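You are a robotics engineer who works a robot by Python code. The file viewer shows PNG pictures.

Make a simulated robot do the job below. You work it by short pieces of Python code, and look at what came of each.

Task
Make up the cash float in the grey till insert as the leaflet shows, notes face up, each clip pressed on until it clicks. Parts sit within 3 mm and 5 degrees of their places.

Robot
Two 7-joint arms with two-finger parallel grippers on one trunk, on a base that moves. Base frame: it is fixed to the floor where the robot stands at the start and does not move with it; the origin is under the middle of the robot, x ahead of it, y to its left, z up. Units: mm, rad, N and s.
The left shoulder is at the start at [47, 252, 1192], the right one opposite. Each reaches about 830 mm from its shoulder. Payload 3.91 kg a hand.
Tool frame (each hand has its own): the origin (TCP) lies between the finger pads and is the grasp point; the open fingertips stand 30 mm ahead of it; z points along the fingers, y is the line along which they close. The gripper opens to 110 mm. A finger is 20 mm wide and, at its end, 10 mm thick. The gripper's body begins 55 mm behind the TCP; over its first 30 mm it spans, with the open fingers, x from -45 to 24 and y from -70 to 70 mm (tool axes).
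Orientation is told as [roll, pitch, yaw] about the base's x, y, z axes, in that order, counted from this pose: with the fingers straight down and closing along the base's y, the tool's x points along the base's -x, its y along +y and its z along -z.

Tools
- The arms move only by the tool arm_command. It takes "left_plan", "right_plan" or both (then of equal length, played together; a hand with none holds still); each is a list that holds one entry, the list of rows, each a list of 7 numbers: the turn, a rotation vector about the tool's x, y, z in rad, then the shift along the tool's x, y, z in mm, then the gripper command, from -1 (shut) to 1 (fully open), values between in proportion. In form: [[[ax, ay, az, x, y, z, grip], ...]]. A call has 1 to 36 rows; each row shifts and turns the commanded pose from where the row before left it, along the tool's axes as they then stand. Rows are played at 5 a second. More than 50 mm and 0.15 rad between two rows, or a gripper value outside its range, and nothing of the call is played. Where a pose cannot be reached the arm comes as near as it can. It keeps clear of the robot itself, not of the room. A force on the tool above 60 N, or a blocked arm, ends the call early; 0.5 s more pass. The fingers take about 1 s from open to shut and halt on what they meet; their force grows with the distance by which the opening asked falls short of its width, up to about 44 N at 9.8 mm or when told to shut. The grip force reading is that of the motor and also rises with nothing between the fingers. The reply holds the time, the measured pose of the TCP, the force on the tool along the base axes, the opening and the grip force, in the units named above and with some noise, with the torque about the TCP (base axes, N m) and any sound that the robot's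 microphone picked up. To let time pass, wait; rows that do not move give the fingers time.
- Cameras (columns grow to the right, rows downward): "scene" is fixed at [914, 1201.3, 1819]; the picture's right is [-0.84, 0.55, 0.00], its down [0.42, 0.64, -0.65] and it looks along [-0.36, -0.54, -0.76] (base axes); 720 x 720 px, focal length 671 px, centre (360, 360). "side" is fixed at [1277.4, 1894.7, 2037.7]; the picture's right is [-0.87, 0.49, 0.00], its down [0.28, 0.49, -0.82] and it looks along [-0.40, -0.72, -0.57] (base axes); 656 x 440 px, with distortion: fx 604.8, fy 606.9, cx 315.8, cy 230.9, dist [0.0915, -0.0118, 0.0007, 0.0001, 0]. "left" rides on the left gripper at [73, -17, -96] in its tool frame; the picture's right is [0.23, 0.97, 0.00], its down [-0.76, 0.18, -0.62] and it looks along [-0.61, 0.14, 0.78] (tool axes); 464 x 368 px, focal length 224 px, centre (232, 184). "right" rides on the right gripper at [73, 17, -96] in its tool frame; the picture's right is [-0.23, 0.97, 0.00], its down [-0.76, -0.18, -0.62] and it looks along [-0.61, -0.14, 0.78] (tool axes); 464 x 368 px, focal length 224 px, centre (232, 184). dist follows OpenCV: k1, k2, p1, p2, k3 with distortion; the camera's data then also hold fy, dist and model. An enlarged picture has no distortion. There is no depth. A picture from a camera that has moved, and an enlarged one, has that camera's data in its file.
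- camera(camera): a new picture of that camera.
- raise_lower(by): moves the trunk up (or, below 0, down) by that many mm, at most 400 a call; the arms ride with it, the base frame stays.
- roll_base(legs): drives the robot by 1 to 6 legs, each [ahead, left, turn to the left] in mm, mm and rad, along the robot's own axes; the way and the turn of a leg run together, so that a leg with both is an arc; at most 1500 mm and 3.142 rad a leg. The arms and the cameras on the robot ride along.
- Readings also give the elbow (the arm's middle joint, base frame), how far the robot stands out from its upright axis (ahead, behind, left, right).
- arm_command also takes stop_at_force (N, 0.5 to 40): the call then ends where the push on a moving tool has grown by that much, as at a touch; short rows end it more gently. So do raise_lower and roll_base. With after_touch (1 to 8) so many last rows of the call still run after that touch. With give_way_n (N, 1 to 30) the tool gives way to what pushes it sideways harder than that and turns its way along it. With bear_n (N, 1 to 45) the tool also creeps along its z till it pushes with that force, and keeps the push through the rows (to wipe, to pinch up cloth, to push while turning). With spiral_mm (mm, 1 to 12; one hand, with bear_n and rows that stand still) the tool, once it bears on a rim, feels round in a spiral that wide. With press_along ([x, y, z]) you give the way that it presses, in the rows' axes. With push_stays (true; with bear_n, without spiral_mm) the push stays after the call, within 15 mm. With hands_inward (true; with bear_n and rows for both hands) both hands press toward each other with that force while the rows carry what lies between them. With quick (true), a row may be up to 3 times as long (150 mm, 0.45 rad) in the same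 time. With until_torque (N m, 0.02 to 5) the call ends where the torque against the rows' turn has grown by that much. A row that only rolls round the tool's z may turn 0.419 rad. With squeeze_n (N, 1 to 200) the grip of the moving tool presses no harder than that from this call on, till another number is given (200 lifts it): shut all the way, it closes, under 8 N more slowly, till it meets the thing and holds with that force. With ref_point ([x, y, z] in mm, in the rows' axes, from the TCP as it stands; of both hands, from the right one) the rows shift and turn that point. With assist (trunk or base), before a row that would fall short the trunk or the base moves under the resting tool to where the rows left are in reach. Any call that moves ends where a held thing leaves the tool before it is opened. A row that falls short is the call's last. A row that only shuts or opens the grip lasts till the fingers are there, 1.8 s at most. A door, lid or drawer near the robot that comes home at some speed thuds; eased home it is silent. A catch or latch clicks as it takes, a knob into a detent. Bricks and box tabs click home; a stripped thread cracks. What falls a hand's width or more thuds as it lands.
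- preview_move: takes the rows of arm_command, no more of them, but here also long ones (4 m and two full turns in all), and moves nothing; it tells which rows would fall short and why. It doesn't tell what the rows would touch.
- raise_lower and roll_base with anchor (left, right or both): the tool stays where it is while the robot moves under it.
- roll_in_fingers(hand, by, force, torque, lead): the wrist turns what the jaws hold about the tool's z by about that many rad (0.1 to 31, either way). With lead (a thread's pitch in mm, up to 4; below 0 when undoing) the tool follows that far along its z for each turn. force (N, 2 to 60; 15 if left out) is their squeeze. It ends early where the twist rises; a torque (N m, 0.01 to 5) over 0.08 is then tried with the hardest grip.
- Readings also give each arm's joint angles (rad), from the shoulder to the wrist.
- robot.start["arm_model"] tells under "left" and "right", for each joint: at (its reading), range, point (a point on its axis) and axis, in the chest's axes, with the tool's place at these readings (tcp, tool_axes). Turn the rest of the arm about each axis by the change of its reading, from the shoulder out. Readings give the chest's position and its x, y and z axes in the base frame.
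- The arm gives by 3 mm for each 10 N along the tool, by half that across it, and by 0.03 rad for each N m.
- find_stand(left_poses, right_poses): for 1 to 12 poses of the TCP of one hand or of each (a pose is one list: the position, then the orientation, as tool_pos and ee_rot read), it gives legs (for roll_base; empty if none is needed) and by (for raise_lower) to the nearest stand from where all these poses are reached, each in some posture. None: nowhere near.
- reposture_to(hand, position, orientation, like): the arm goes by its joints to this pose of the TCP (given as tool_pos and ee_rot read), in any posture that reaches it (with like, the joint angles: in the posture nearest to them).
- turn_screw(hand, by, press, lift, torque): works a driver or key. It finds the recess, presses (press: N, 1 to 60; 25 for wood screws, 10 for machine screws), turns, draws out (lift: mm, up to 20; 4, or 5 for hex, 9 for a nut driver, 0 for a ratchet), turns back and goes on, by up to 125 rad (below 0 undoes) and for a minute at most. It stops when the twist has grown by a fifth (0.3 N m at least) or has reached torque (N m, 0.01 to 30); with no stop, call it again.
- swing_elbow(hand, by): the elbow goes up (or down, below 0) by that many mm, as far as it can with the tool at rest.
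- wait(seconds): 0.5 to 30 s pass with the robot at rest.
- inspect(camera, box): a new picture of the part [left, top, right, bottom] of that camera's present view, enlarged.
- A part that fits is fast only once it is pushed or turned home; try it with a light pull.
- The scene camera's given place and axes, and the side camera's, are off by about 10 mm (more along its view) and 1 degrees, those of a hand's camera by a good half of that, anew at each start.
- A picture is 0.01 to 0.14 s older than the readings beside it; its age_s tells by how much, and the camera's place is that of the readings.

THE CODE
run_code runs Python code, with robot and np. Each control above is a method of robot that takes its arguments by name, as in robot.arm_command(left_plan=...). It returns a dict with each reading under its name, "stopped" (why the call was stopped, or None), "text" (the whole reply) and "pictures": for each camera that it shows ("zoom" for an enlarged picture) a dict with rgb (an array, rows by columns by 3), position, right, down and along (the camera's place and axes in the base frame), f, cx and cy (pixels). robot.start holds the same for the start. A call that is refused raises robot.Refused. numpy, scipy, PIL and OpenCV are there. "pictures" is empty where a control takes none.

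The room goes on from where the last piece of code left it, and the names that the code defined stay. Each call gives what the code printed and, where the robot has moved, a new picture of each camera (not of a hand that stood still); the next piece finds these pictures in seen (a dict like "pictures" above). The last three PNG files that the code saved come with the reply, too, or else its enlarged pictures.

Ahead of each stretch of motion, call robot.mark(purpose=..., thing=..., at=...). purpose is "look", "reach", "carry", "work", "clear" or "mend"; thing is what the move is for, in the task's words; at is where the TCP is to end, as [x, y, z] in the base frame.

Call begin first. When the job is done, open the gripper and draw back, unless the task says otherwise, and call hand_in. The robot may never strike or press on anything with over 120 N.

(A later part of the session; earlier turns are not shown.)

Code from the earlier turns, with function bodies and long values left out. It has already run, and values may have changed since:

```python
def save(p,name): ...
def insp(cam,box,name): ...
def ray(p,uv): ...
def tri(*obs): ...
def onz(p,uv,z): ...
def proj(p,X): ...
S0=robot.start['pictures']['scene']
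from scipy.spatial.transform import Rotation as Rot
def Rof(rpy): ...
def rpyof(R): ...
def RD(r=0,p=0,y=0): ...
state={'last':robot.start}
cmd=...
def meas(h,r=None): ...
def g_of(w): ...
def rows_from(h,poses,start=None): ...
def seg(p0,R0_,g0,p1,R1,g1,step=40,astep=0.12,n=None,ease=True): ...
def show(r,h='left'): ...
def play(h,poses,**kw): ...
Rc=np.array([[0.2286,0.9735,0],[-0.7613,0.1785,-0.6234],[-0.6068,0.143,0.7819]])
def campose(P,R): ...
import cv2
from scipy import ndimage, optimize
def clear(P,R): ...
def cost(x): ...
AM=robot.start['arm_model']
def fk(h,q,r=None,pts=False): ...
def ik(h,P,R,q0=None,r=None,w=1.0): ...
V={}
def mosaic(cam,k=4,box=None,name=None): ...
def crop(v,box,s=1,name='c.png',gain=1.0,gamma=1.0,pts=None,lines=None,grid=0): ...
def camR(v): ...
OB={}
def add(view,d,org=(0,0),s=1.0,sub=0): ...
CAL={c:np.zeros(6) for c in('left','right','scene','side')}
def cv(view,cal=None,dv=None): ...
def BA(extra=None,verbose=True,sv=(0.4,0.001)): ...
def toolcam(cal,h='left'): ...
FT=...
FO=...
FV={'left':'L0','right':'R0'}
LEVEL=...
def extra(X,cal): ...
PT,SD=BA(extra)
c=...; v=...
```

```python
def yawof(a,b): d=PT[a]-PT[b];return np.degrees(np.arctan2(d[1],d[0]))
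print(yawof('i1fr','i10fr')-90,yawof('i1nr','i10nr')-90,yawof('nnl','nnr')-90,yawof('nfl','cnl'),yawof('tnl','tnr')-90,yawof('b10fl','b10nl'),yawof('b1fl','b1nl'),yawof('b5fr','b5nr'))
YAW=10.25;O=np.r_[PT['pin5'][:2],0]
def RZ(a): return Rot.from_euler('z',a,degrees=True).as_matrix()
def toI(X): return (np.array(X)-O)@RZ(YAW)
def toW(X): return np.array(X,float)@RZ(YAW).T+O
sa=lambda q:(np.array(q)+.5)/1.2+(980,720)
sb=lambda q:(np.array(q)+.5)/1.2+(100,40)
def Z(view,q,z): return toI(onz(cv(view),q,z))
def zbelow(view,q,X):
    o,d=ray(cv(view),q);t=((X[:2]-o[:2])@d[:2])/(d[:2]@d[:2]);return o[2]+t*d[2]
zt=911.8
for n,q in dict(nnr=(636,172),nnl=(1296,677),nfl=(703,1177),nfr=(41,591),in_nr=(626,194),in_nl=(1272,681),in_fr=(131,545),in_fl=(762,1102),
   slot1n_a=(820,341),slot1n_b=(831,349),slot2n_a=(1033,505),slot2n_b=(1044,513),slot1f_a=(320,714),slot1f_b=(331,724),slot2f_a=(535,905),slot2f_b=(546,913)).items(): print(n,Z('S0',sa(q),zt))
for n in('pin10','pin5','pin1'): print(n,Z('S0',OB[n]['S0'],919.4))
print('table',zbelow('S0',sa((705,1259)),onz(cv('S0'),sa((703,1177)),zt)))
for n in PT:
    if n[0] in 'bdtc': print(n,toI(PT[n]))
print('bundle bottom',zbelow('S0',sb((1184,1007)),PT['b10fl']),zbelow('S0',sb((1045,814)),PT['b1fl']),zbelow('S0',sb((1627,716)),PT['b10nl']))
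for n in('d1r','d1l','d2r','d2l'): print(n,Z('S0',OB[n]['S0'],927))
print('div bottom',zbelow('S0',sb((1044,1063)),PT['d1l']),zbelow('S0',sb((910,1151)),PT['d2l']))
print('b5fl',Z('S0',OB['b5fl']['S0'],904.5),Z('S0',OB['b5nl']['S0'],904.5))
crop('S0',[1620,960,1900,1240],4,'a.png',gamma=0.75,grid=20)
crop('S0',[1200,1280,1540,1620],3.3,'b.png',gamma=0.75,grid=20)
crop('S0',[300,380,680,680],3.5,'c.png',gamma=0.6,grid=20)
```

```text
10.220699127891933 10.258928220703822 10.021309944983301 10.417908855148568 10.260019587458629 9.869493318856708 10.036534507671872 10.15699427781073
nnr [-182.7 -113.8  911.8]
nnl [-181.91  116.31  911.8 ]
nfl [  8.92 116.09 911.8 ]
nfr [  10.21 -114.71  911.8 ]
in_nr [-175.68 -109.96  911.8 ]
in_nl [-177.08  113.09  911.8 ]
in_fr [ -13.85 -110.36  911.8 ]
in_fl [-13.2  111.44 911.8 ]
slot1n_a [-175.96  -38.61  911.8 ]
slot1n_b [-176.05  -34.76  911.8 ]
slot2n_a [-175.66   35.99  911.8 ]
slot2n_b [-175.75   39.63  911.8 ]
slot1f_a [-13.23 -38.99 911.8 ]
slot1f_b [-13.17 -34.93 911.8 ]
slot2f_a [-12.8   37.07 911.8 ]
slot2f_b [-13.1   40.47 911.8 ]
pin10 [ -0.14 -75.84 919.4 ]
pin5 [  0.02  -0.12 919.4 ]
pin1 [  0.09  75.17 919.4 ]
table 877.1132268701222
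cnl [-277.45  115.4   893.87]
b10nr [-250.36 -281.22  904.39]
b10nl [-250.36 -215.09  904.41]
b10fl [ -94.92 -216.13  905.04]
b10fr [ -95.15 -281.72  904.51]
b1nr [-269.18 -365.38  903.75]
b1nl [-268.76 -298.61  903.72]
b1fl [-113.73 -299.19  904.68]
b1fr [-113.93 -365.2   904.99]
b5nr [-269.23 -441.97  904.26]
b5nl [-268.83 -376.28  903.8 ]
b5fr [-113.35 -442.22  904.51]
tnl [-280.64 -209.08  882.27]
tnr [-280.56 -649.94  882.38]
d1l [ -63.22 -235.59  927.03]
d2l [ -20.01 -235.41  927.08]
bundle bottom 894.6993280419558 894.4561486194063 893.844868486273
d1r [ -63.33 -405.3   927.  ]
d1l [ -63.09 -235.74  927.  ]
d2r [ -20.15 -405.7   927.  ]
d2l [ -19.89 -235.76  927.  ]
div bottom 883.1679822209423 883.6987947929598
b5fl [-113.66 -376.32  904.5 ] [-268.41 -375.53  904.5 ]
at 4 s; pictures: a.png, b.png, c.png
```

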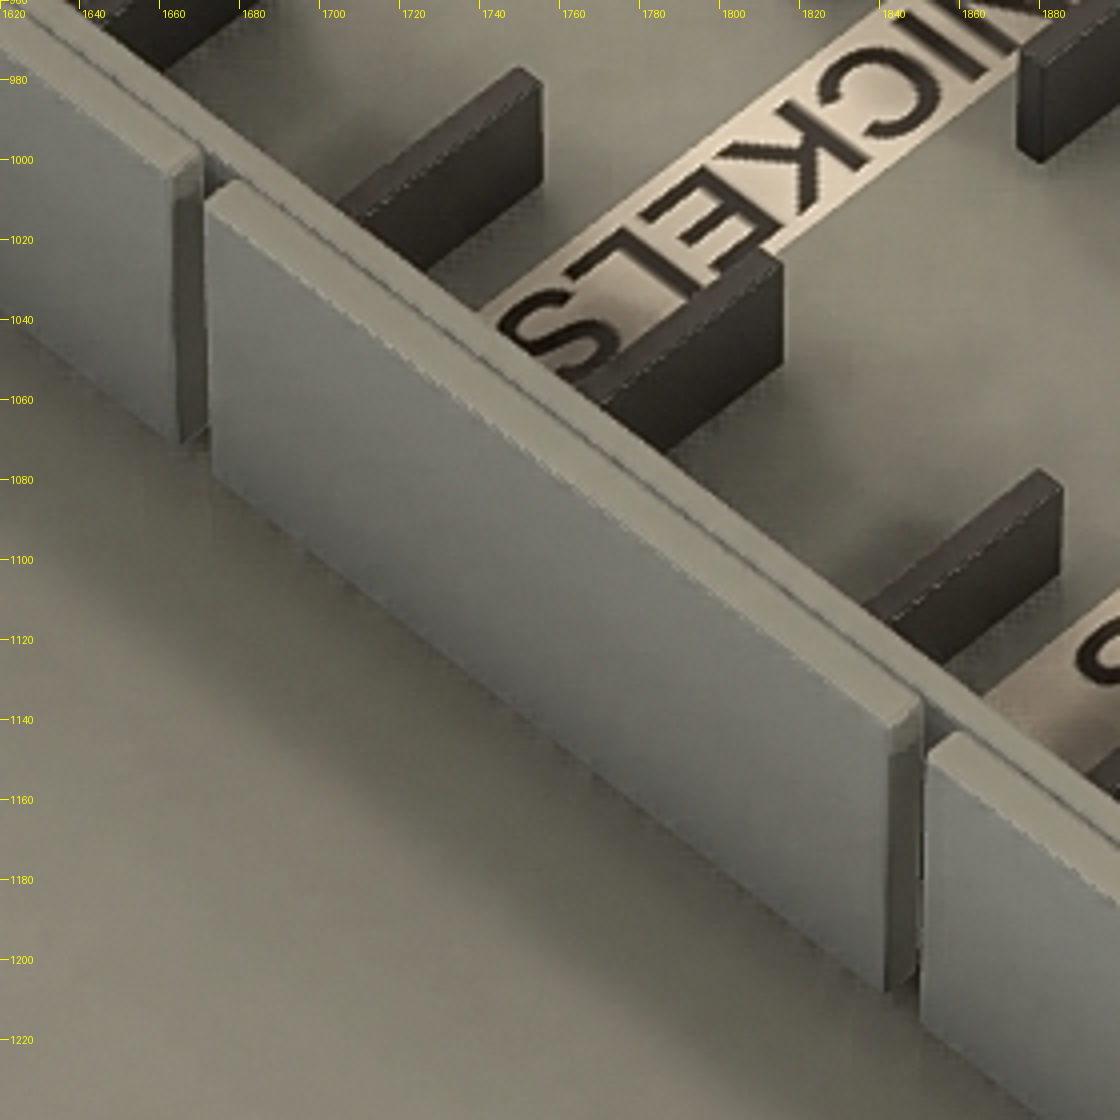

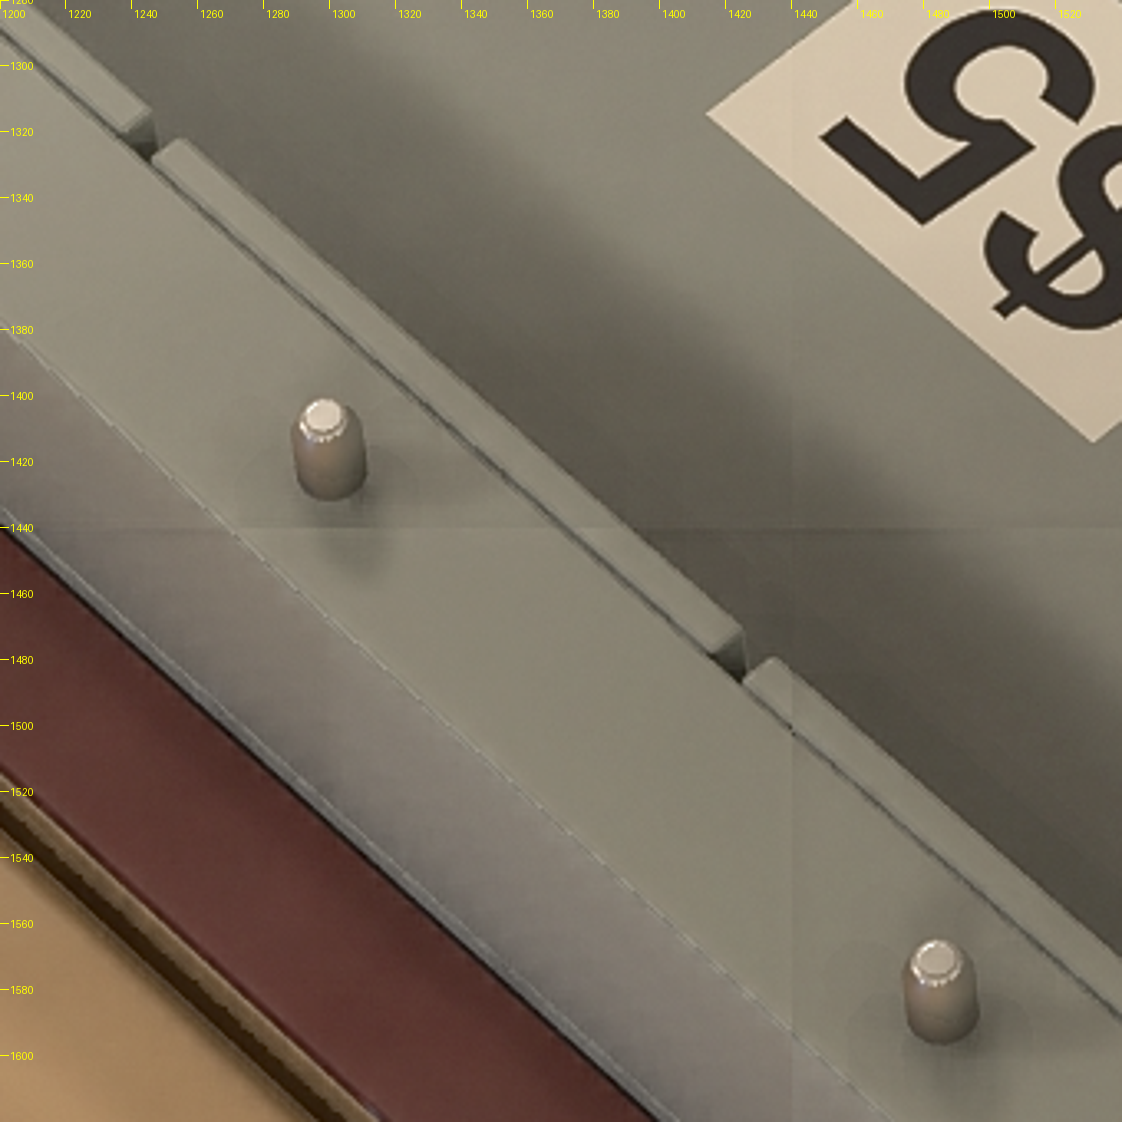

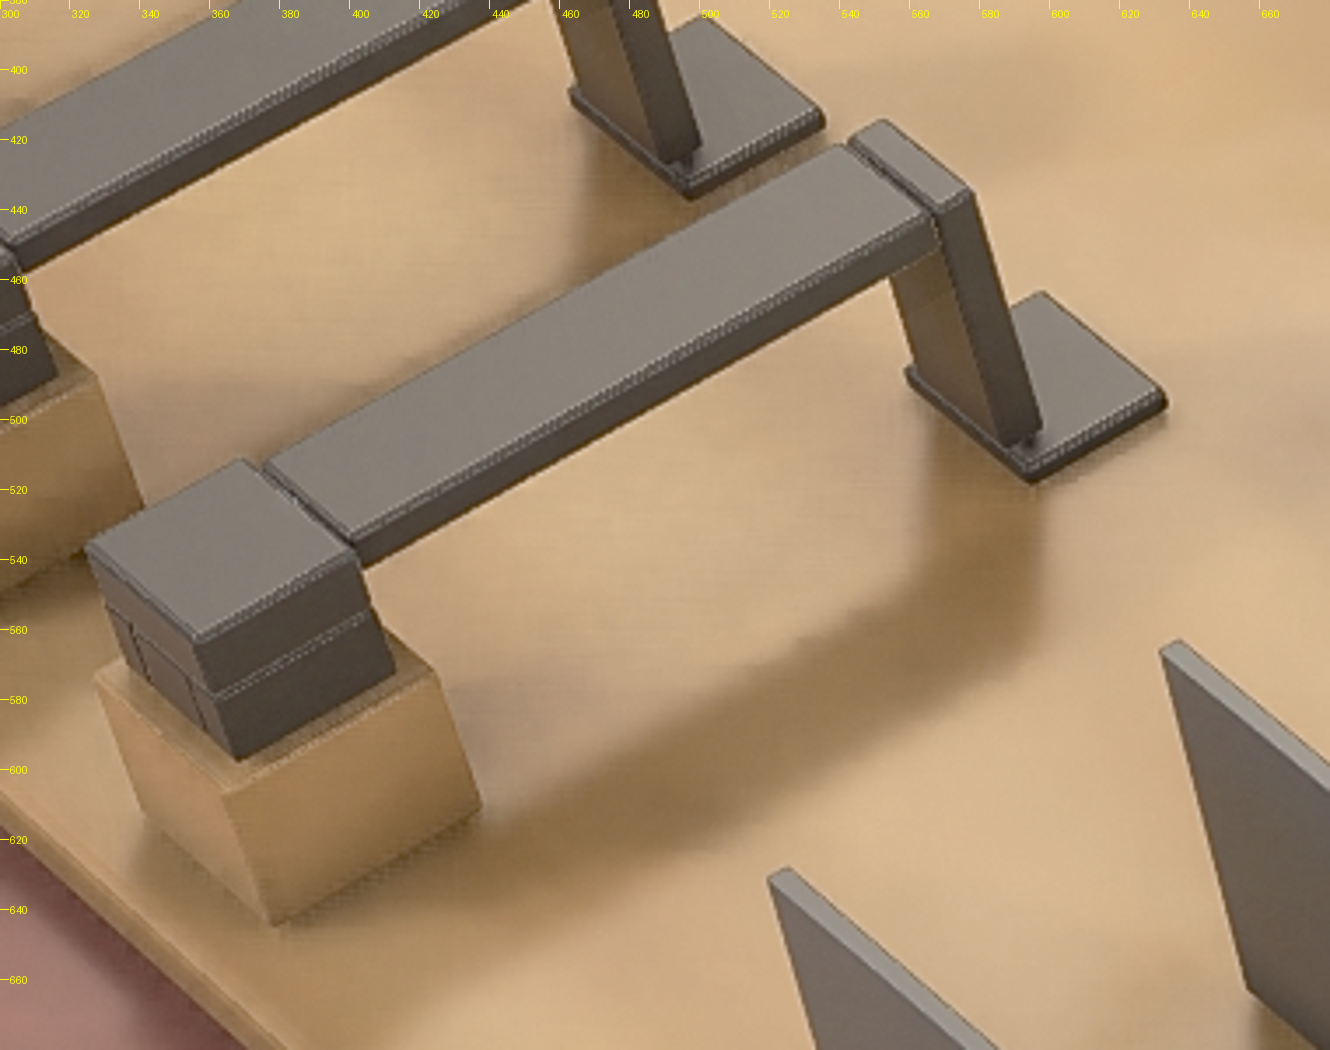

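```python
add('S0',dict(c3fr=(85/3.5+300,545/3.5+380),c3fl=(199/3.5+300,640/3.5+380)))
add('R0',dict(c3fr=(709,797),c3fl=(739,788)))
for n in('c3fr','c3fl'): X,e=tri(*[(cv(v),q) for v,q in OB[n].items()]);print(n,toI(X),e)
sc=lambda q:(np.array(q)+.5)/3.5+(300,380)
for n,q in dict(fr=(85,545),fl=(199,640),nr=(245,458),nl=(358,551),legnr=(884,119),legnl=(974,192)).items(): print(n,Z('S0',sc(q),921))
X=onz(cv('S0'),sc((199,640)),921);print('hub bottom',zbelow('S0',sc((241,760)),X),zbelow('S0',sc((217,697)),X))
for n,q in dict(footnl=(1168,405),footfl=(1032,484)).items(): print(n,Z('S0',sc(q),882.5))
for n,q in dict(c1=(45,397),c1l=(76,423),c2=(156,492),c2l=(187,519)).items(): print(n,Z('S0',sb(q),921))
for n,q,z in [('dime',(608,187),892),('nick',(678,255),894),('pen',(760,314),893),('qu',(845,366),895)]: print(n,Z('S0',sb(q),z))
def pose(u,v,z,yaw=0,pitch=0): return [*map(float,toW([u,v,z])),0.,float(np.radians(pitch)),float(np.radians(YAW+yaw))]
poses=[pose(0,-590,940),pose(0,-590,1000),pose(0,75,945),pose(0,75,1000),pose(-230,-600,915),pose(-230,80,915),pose(-20,-320,935,90),pose(-95,37,935),pose(-170,-248,930,180),pose(-95,75,960)]
r=robot.find_stand(left_poses=poses);print(r['text'][:600]);print({k:r[k] for k in r if k not in robot.start})
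```

```text
c3fr [  -2.63 -499.16  918.8 ] [0.6, 0.6]
c3fl [  -3.05 -480.69  918.5 ] [0.2, 0.2]
fr [  -1.53 -497.54  921.  ]
fl [  -1.96 -478.29  921.  ]
nr [ -18.9  -497.23  921.  ]
nl [ -19.31 -478.18  921.  ]
legnr [ -89.6  -494.87  921.  ]
legnl [ -89.64 -479.48  921.  ]
hub bottom 905.633993213412 913.8038236953444
footnl [-103.9  -482.33  882.5 ]
footfl [ -87.7  -482.27  882.5 ]
c1 [  -1.46 -617.25  921.  ]
c1l [  -1.78 -600.6   921.  ]
c2 [  -2.16 -557.76  921.  ]
c2l [  -2.25 -541.39  921.  ]
dime [-187.93 -617.99  892.  ]
nick [-182.68 -572.15  894.  ]
pen [-184.31 -532.12  893.  ]
qu [-186.71 -491.68  895.  ]
legs: [[150.0, 75.0, 0.0], [0.0, 0.0, -0.262]]
by: 0.0
{'legs': [[150.0, 75.0, 0.0], [0.0, 0.0, -0.262]], 'by': 0.0}
at 4 s; pictures: scene, side
```

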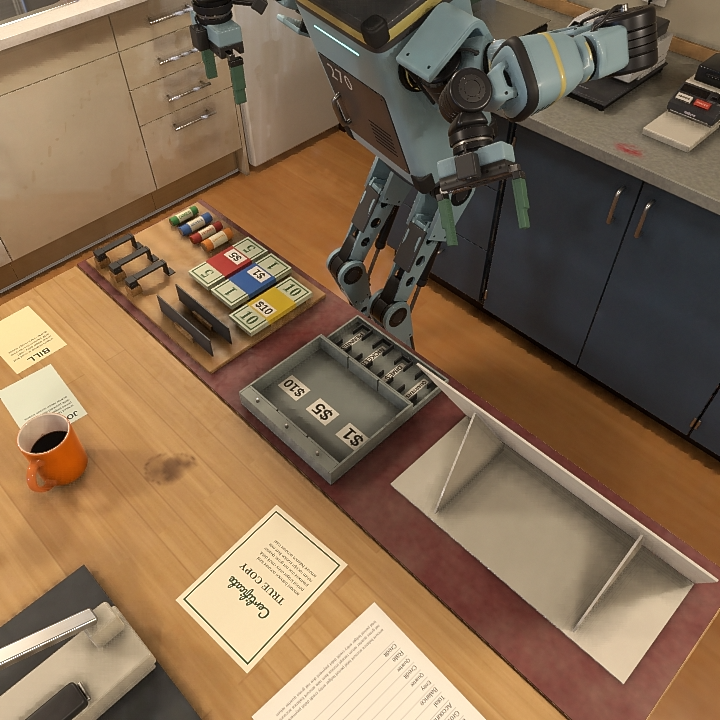

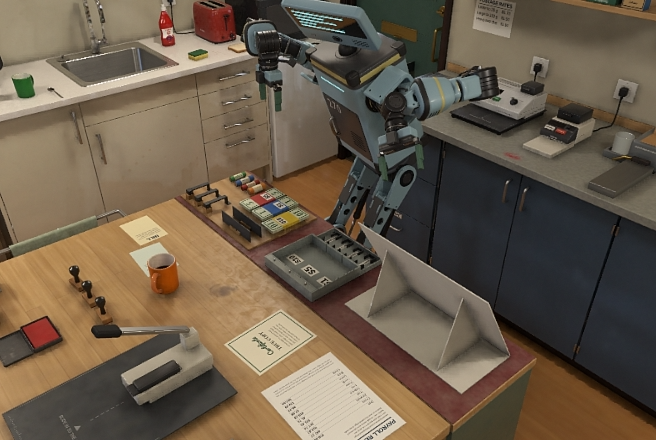

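```python
for xx in(660,700,740,780,820,860):
    r=robot.find_stand(left_poses=[[xx,252,940,0,0,0.3]]);print(xx,r['legs'],r['by'])
for q in[(0,279),(1856,376),(0,236),(1856,340)]: print(q,Z('L0',q,877))
for q in[(533,113),(1620,184)]: print(q,Z('L0',q,0),Z('L0',q,100))
print(tri((cv('L0'),(533,113)),(cv('R0'),(382,181)))[0],toI(tri((cv('L0'),(533,113)),(cv('R0'),(382,181)))[0]))
print(Z('R0',(225,425),877),Z('R0',(236,405),877))
print(toI([-3.7,-2.1,0]))
insp('side',[300,130,450,280],'a.png');
```

```text
660 [[75.0, 0.0, 0.0]] -100.0
700 [[150.0, 0.0, 0.0]] 0.0
740 [[150.0, 0.0, 0.0]] -100.0
780 [[150.0, 0.0, 0.0], [0.0, 0.0, -0.262]] -100.0
820 [[150.0, 0.0, 0.0], [0.0, 0.0, -0.524]] 0.0
860 [[150.0, 75.0, 0.0], [0.0, 0.0, -0.524]] -100.0
(0, 279) [-298.64 -541.5   877.  ]
(1856, 376) [-302.11  180.88  877.  ]
(0, 236) [-313.51 -533.02  877.  ]
(1856, 340) [-315.21  171.53  877.  ]
(533, 113) [-291.7  -647.41    0.  ] [-299.68 -611.04  100.  ]
(1620, 184) [-289.77  631.13    0.  ] [-297.9   565.14  100.  ]
[488.2 -85.9 -27.5] [-289.67 -657.41  -27.5 ]
[-300.45 -661.46  877.  ] [-306.71 -651.19  877.  ]
[-758.81 -487.41    0.  ]
at 4 s; pictures: scene, side, a.png
```

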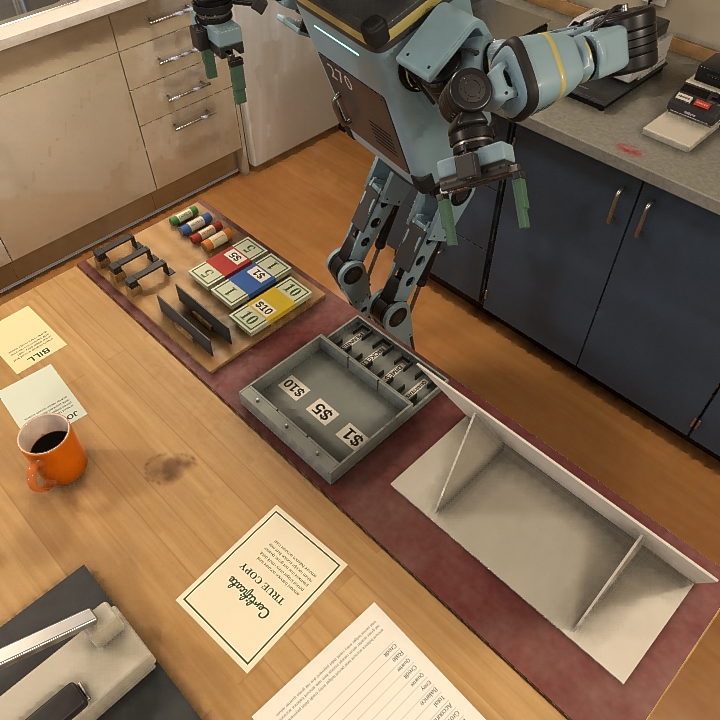

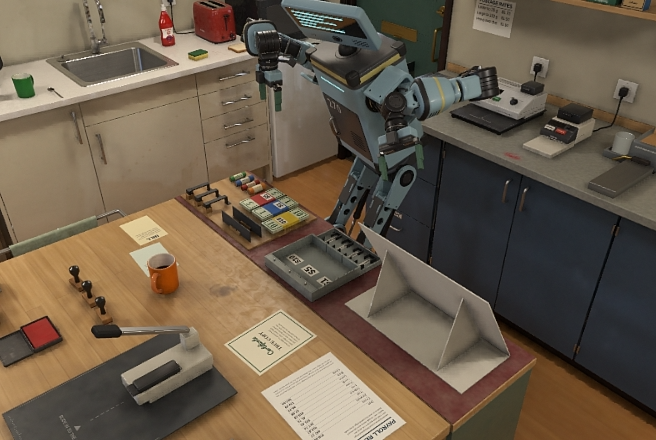

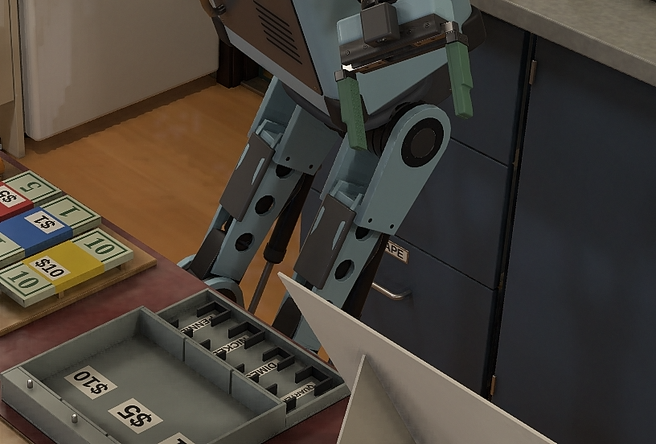

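```python
S0c=cv(dict(S0,cam='scene'))
def ony(p,uv,y): o,d=ray(p,uv);return o+d*(y-o[1])/d[1]
for y in(100,130,160): print('left knee hub',y,ony(S0c,(396,313),y),'front',ony(S0c,(368,305),y),' right',ony(S0c,(353,273),-y+100))
r0=state['last']
def stand(x,y,th):
    Q=RZ(th);c=Q@(np.array(r0['chest position'])-[-3.7,-2.1,0])+[x,y,0]
    return {'chest position':c,'chest axes':(Q@np.array(r0['chest axes']).T).T}
keys={'div':(-40,-320,935,90),'divput':(-95,37,935,0),'clip1':(-10,-610,935,0),'clip1up':(-10,-610,990,0),'pin1':(0,75,945,0),'pin1up':(0,75,990,0),'dime':(-220,-618,915,0),'quart':(-230,80,915,0),'b10':(-170,-248,930,0),'b10r':(-170,-248,930,180),'b10put':(-95,-75,950,180),'b5':(-250,-410,930,0)}
rg=np.array(AM['left']['range'])
for st in[(146,73,-15),(160,75,-15),(165,90,-20),(150,110,-25)]:
    s=stand(*st);sh=fk('left',AM['left']['at'],s,True)[2][1];print(st,'base I',toI([st[0],st[1],0]),'shoulder I',toI(sh))
    for n,(u,v,z,y) in keys.items():
        q0=np.array([0.6,1.0,0.2,1.3,-1.0,1.4,-1.5+np.radians(y)])
        q,e=ik('left',toW([u,v,z]),RD(0,0,YAW+y),q0,s,w=1)
        P=fk('left',q,s,True)[2]
        print('  ',n,q,round(e,1),'d',round(np.linalg.norm(P[5]-P[1])),'elbow',P[3].round(0))
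```

```text
left knee hub 100 [ 36.45 100.   393.76] front [137.78 100.   485.11]  right [120.29   0.   523.33]
left knee hub 130 [ 59.89 130.   432.25] front [158.5  130.   521.14]  right [100.84 -30.   491.21]
left knee hub 160 [ 83.34 160.   470.75] front [179.22 160.   557.18]  right [ 81.4  -60.   459.08]
(146, 73, -15) base I [-598.13 -440.15    0.  ] shoulder I [-443.12 -231.98 1192.14]
   div [ 1.04  0.92 -0.6   1.91 -1.99  1.89 -0.46] 0.0 d 418 elbow [ 476.  511. 1039.]
   divput [-0.34  1.02  0.95  1.8  -1.94  1.81 -2.93] 0.0 d 445 elbow [ 254.  614. 1064.]
   clip1 [ 1.54  0.17 -1.02  1.09 -2.15  1.77 -1.95] 0.0 d 579 elbow [ 572.  255. 1079.]
   clip1up [ 1.62  0.17 -1.    1.11 -2.09  1.86 -1.93] 0.0 d 575 elbow [ 580.  254. 1106.]
   pin1 [-1.02  1.45  1.24  1.37 -1.58  1.42 -2.99] 10.7 d 534 elbow [ 339.  630. 1181.]
   pin1up [-1.14  1.44  1.48  1.39 -1.59  1.54 -2.99] 10.4 d 531 elbow [ 336.  631. 1189.]
   dime [ 1.3   0.15 -1.12  1.76 -2.17  1.96 -1.36] 0.0 d 454 elbow [ 534.  257. 1005.]
   quart [-1.14  0.78  1.28  2.04 -1.73  1.38 -2.99] 3.6 d 386 elbow [ 118.  606. 1169.]
   b10 [ 0.42  1.3  -0.22  2.42 -1.87  1.67 -1.83] 0.0 d 283 elbow [ 378.  604. 1097.]
   b10r [ 0.42  1.3  -0.22  2.42 -1.87  1.67  1.31] 0.0 d 283 elbow [ 378.  604. 1098.]
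   b10put [ 0.65  1.98 -0.79  2.05 -1.4   0.99  0.65] 0.0 d 385 elbow [ 331.  612. 1305.]
   b5 [ 1.09  0.72 -0.97  2.46 -2.    2.   -1.25] 0.0 d 272 elbow [ 497.  450. 1004.]
(160, 75, -15) base I [-584.   -440.67    0.  ] shoulder I [-428.99 -232.51 1192.14]
   div [ 1.01  0.93 -0.58  1.97 -1.99  1.9  -0.42] 0.0 d 404 elbow [ 484.  518. 1038.]
   divput [-0.38  0.98  0.99  1.85 -1.95  1.82 -2.93] 0.0 d 434 elbow [ 255.  614. 1060.]
   clip1 [ 1.52  0.19 -1.02  1.16 -2.14  1.79 -1.9 ] 0.0 d 568 elbow [ 584.  262. 1073.]
   clip1up [ 1.6   0.19 -1.    1.19 -2.08  1.88 -1.88] 0.0 d 564 elbow [ 593.  261. 1100.]
   pin1 [-1.08  1.41  1.29  1.42 -1.58  1.42 -2.99] 7.6 d 525 elbow [ 340.  635. 1181.]
   pin1up [-1.14  1.4   1.48  1.43 -1.59  1.54 -2.99] 7.3 d 522 elbow [ 336.  636. 1188.]
   dime [ 1.29  0.14 -1.13  1.79 -2.17  1.97 -1.32] 0.0 d 447 elbow [ 545.  256. 1002.]
   quart [-1.14  0.73  1.28  2.08 -1.75  1.38 -2.99] 6.5 d 377 elbow [ 119.  602. 1168.]
   b10 [ 0.37  1.32 -0.19  2.47 -1.87  1.65 -1.79] 0.0 d 269 elbow [ 387.  610. 1104.]
   b10r [ 0.36  1.32 -0.19  2.47 -1.87  1.65  1.35] 0.0 d 269 elbow [ 387.  610. 1105.]
   b10put [ 0.68  2.01 -0.84  2.09 -1.4   0.95  0.66] 0.0 d 373 elbow [ 338.  612. 1314.]
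   b5 [ 1.1   0.71 -1.01  2.49 -2.    2.   -1.19] 0.0 d 262 elbow [ 513.  449. 1004.]
(165, 90, -20) base I [-576.41 -426.8     0.  ] shoulder I [-403.85 -232.94 1192.14]
   div [ 0.88  1.03 -0.48  2.07 -1.95  1.87 -0.34] 0.0 d 380 elbow [ 502.  535. 1046.]
   divput [-0.52  0.85  1.15  1.92 -1.94  1.83 -2.93] 0.0 d 416 elbow [ 256.  613. 1056.]
   clip1 [ 1.47  0.28 -0.98  1.28 -2.14  1.83 -1.83] 0.0 d 549 elbow [ 606.  273. 1062.]
   clip1up [ 1.56  0.28 -0.96  1.3  -2.08  1.92 -1.8 ] 0.0 d 545 elbow [ 615.  270. 1089.]
   pin1 [-1.14  1.25  1.36  1.5  -1.59  1.42 -2.99] 2.7 d 509 elbow [ 340.  643. 1181.]
   pin1up [-1.14  1.24  1.5   1.52 -1.59  1.56 -2.99] 2.4 d 506 elbow [ 337.  644. 1185.]
   dime [ 1.26  0.19 -1.1   1.84 -2.18  1.99 -1.25] 0.0 d 436 elbow [565. 254. 996.]
   quart [-1.14  0.57  1.28  2.14 -1.78  1.39 -2.99] 12.5 d 361 elbow [ 123.  593. 1166.]
   b10 [ 0.24  1.7  -0.26  2.5  -1.79  1.25 -1.66] 11.7 d 259 elbow [ 444.  611. 1222.]
   b10r [ 0.24  1.7  -0.26  2.5  -1.79  1.25  1.48] 11.8 d 259 elbow [ 444.  611. 1223.]
   b10put [ 0.76  2.14 -1.04  2.18 -1.39  0.83  0.67] 0.0 d 351 elbow [ 358.  604. 1342.]
   b5 [ 1.08  0.73 -1.01  2.5  -1.99  2.   -1.11] 11.5 d 259 elbow [ 545.  439. 1004.]
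(150, 110, -25) base I [-587.61 -404.45    0.  ] shoulder I [-398.81 -226.37 1192.14]
   div [ 0.79  1.1  -0.41  2.08 -1.92  1.83 -0.3 ] 0.0 d 377 elbow [ 511.  544. 1058.]
   divput [-0.59  0.78  1.23  1.96 -1.93  1.83 -2.91] 0.0 d 408 elbow [ 255.  621. 1058.]
   clip1 [ 1.46  0.34 -0.95  1.27 -2.14  1.83 -1.81] 0.0 d 550 elbow [ 609.  275. 1062.]
   clip1up [ 1.55  0.35 -0.93  1.3  -2.09  1.92 -1.79] 0.0 d 546 elbow [ 618.  272. 1088.]
   pin1 [-0.85  1.12  1.25  1.53 -1.72  1.57 -2.99] 0.1 d 503 elbow [ 337.  647. 1141.]
   pin1up [-0.83  1.12  1.37  1.55 -1.73  1.71 -2.99] 0.1 d 500 elbow [ 339.  648. 1143.]
   dime [ 1.26  0.24 -1.06  1.83 -2.18  1.98 -1.24] 0.0 d 439 elbow [568. 254. 998.]
   quart [-1.14  0.47  1.28  2.16 -1.78  1.4  -2.99] 10.0 d 355 elbow [ 121.  597. 1165.]
   b10 [ 0.32  1.81 -0.4   2.5  -1.77  1.11 -1.6 ] 15.4 d 259 elbow [ 470.  601. 1258.]
   b10r [ 0.32  1.81 -0.41  2.5  -1.77  1.11  1.54] 15.4 d 259 elbow [ 470.  601. 1259.]
   b10put [-0.4   0.85  1.03  2.2  -1.93  1.95  0.6 ] 0.0 d 343 elbow [ 300.  614. 1036.]
   b5 [ 1.05  0.77 -0.95  2.5  -1.99  2.   -1.07] 10.0 d 259 elbow [ 553.  437. 1004.]
at 4 s; pictures: none, as the robot has not moved
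```

```python
robot.mark(purpose='reach',thing='first divider',at=[float(v) for v in toW([-63,-320,935])])
r=robot.roll_base(legs=[[139.,94.,-0.262]]);state['last']=r;print(r['text'])
for h in('left','right'):
    p,R=meas(h);cmd[h].update(p=p,R=R)
```

```text
t: 5.7
left_tool_pos: [570.6, 593.6, 1172.5]
left_ee_rot: [0.638, -0.591, 0.0]
left_force: [0.2, 0.5, -0.1]
left_torque: [0.01, 0.05, 0.01]
left_finger_gap: 109.8
left_gripper_force: 0.1
left_joint angles: [1.258, 2.225, -0.792, 2.337, -1.993, 1.386, -2.297]
left_elbow: [208.1, 605.4, 1321.7]
right_tool_pos: [575.0, 3.5, 1220.1]
right_ee_rot: [0.0, -0.002, -0.265]
right_force: [-1.2, 0.1, 0.2]
right_torque: [-0.03, 0.0, 0.04]
right_finger_gap: 109.8
right_gripper_force: 0.0
right_joint angles: [2.414, 0.068, -1.52, 1.388, -1.11, 1.731, -1.772]
right_elbow: [416.3, -251.8, 1349.7]
trunk travel left (down, up): [-449.0, 65.0]
robot x, y, heading: [148.2, 75.9, -0.259]
stands out: [474.0, 280.0, 681.0, 316.0]
chest position: [175.1, 66.4, 1198.6]
chest axes: [[0.9028, -0.2451, -0.3535], [0.2621, 0.965, 0.0003], [0.3411, -0.0929, 0.9354]]
at 6 s; pictures: scene, right, left, side
```

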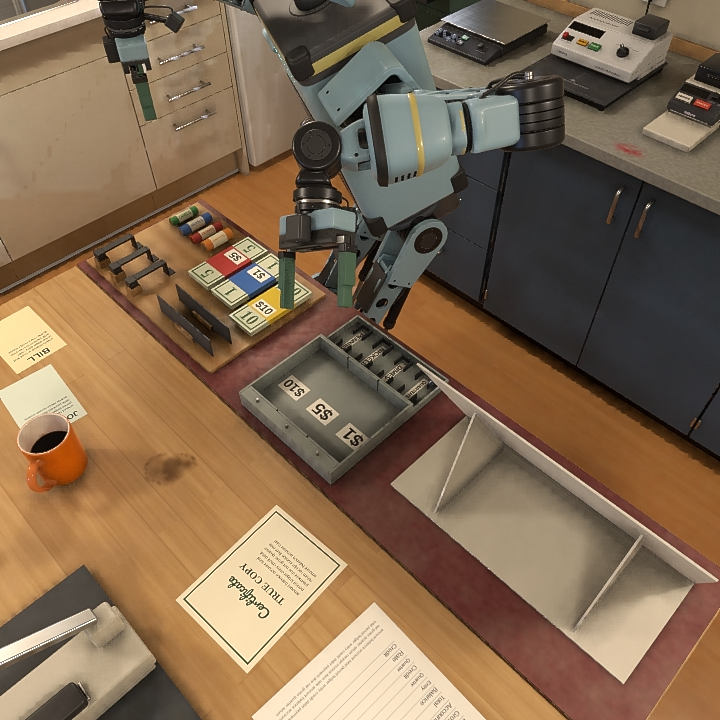

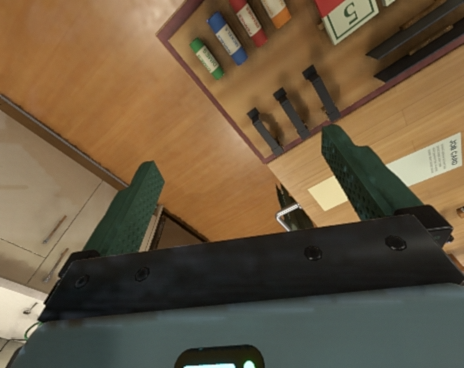

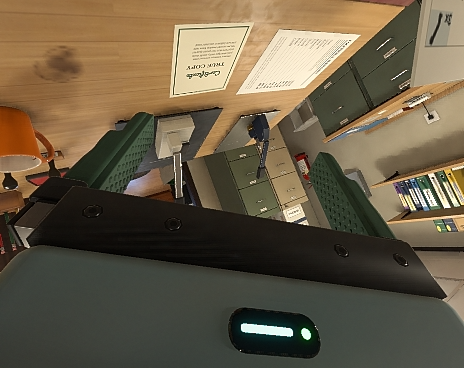

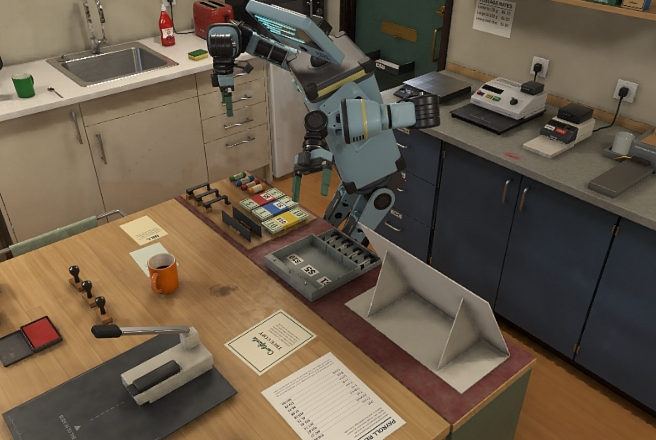

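```python
mosaic('right',4,[116,0,464,184],'R2')
def RI(yaw=0,pitch=0,roll=0): return RZ(YAW)@RD(roll,pitch,yaw)
def path(h,wps,R1=None,g1=None,vmax=42,amax=0.13,rad=60,rwin=(0,1),gwin=(0,1),nmin=1,rv=None,start=None):
    """smooth rows through waypoints (world); turn and grip change on the way"""
    p0,Ra,g0=start or (cmd[h]['p'],cmd[h]['R'],cmd[h]['g']);R1=Ra if R1 is None else R1;g1=g0 if g1 is None else g1
    W=[np.array(p0,float)]+[np.array(w,float) for w in wps];pts=[W[0]]
    for i in range(1,len(W)-1):
        a,b,c=W[i-1],W[i],W[i+1];la,lc=np.linalg.norm(b-a),np.linalg.norm(c-b)
        rr=rad[i-1] if hasattr(rad,'__len__') else rad
        A=b+(a-b)/la*min(rr,la*(0.5 if i>1 else 0.8));C=b+(c-b)/lc*min(rr,lc*(0.5 if i<len(W)-2 else 0.8))
        pts+=[(1-t)**2*A+2*t*(1-t)*b+t*t*C for t in np.linspace(0,1,15)]
    pts=np.array(pts+[W[-1]]);L=np.r_[0,np.cumsum(np.linalg.norm(np.diff(pts,axis=0),axis=1))]+np.arange(len(pts))*1e-9
    rv=Rot.from_matrix(Ra.T@R1).as_rotvec() if rv is None else np.array(rv)
    win=lambda s,w:np.clip((s-w[0])/(w[1]-w[0]),0,1)
    for n in range(nmin,200):
        k=np.arange(1,n+1);v=np.minimum(1,np.minimum(k,n+1-k)/3.);s=np.r_[0,np.cumsum(v)/v.sum()]
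        if np.diff(s).max()*L[-1]<=vmax and np.diff(win(s,rwin)).max()*np.linalg.norm(rv)<=amax: break
    return [(np.array([np.interp(t*L[-1],L,pts[:,j]) for j in range(3)]),Ra@Rot.from_rotvec(rv*win(t,rwin)).as_matrix(),g0+(g1-g0)*win(t,gwin)) for t in s[1:]]
psL=path('left',[toW([-70,-300,1080]),toW([-63,-345,985])],RI(90),g_of(26),rad=150)
psR=path('right',[[490,-270,1200]],nmin=len(psL))
print(len(psL),len(psR))
print(robot.preview_move(left_plan=[rows_from('left',psL)],right_plan=[rows_from('right',psR)])['text'])
```

```text
16 16
every row is in reach
at 6 s; pictures: scene, side, R2.png
```

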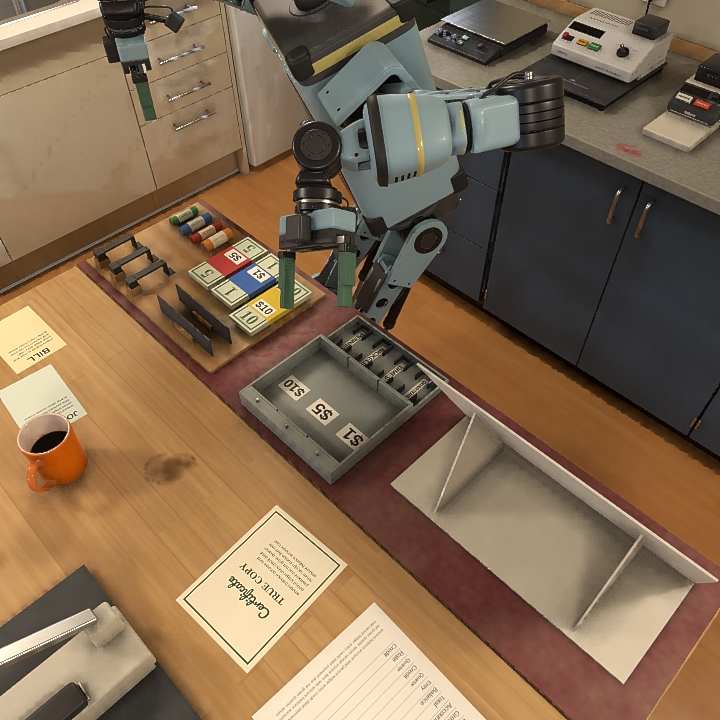

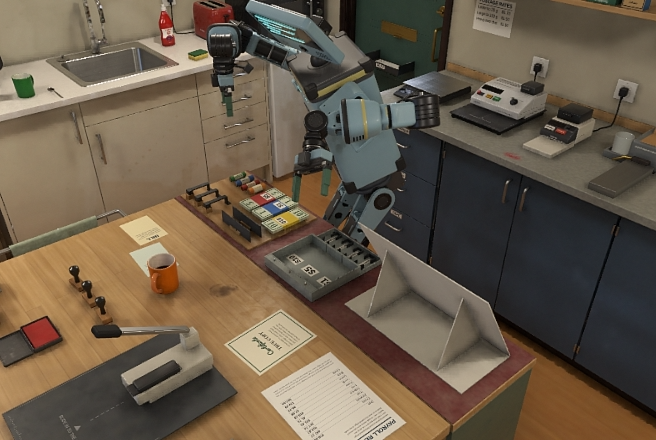

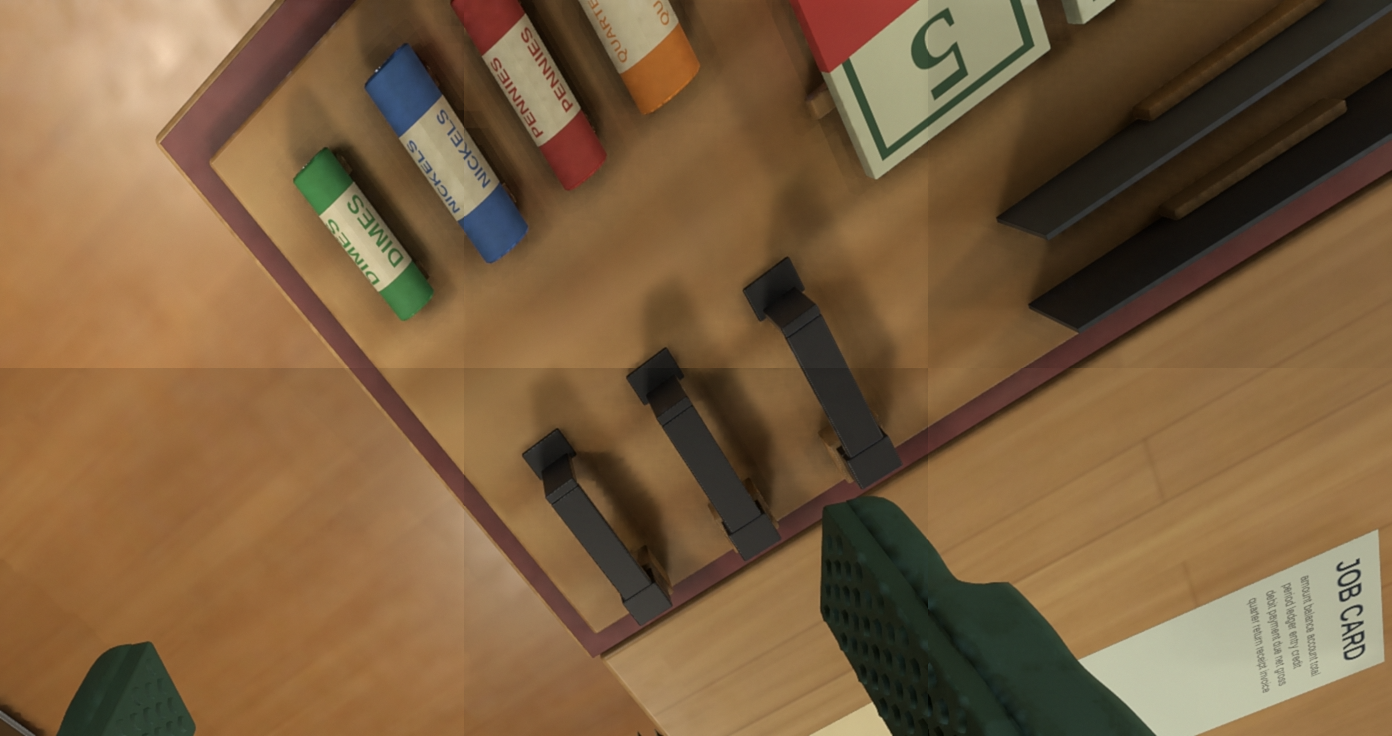

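```python
robot.mark(purpose='reach',thing='first divider',at=[float(v) for v in toW([-63,-345,930])])
r=robot.arm_command(left_plan=[rows_from('left',psL)],right_plan=[rows_from('right',psR)]);state['last']=r
for h,ps in(('left',psL),('right',psR)): cmd[h].update(p=ps[-1][0],R=ps[-1][1],g=ps[-1][2])
def rep(h='left'):
    r=state['last'];p,R=meas(h);e=np.degrees(Rot.from_matrix(RZ(YAW).T@R@cmd[h]['R'].T@RZ(YAW)).as_rotvec())
    print('  I meas',toI(p),'cmd',toI(cmd[h]['p']),'rot err',e,'F(I)',RZ(YAW).T@np.array(r[h+'_force']),'q',r[h+'_joint angles'],'elbow',toI(r[h+'_elbow']).round(0))
show(r);rep()
v=mosaic('left',4,[0,0,464,276],'L3');p,R=meas('left');print(R.T@(v['position']-p))
```

```text
t 9.7 stop None pos [659.0, 260.7, 986.0] rpy [  0.06   0.23 100.1 ] F [0.3, -0.8, 0.1] T [0.01, 0.0, 0.0] gap 25.8 gf 0.1
    left joints allow a turn about the tool's z of [2.618, -3.491]
    right joints allow a turn about the tool's z of [5.236, -0.873]
  I meas [ -59.92 -346.73  986.  ] cmd [ -63. -345.  985.] rot err [-0.23  0.06 -0.15] F(I) [ 0.15 -0.84  0.1 ] q [-0.471, 2.304, 0.546, 1.988, -1.26, 1.018, -0.316] elbow [-170.  -99. 1329.]
[ 72.43 -17.75 -95.63]
at 10 s; pictures: scene, right, left, side, L3.png
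```

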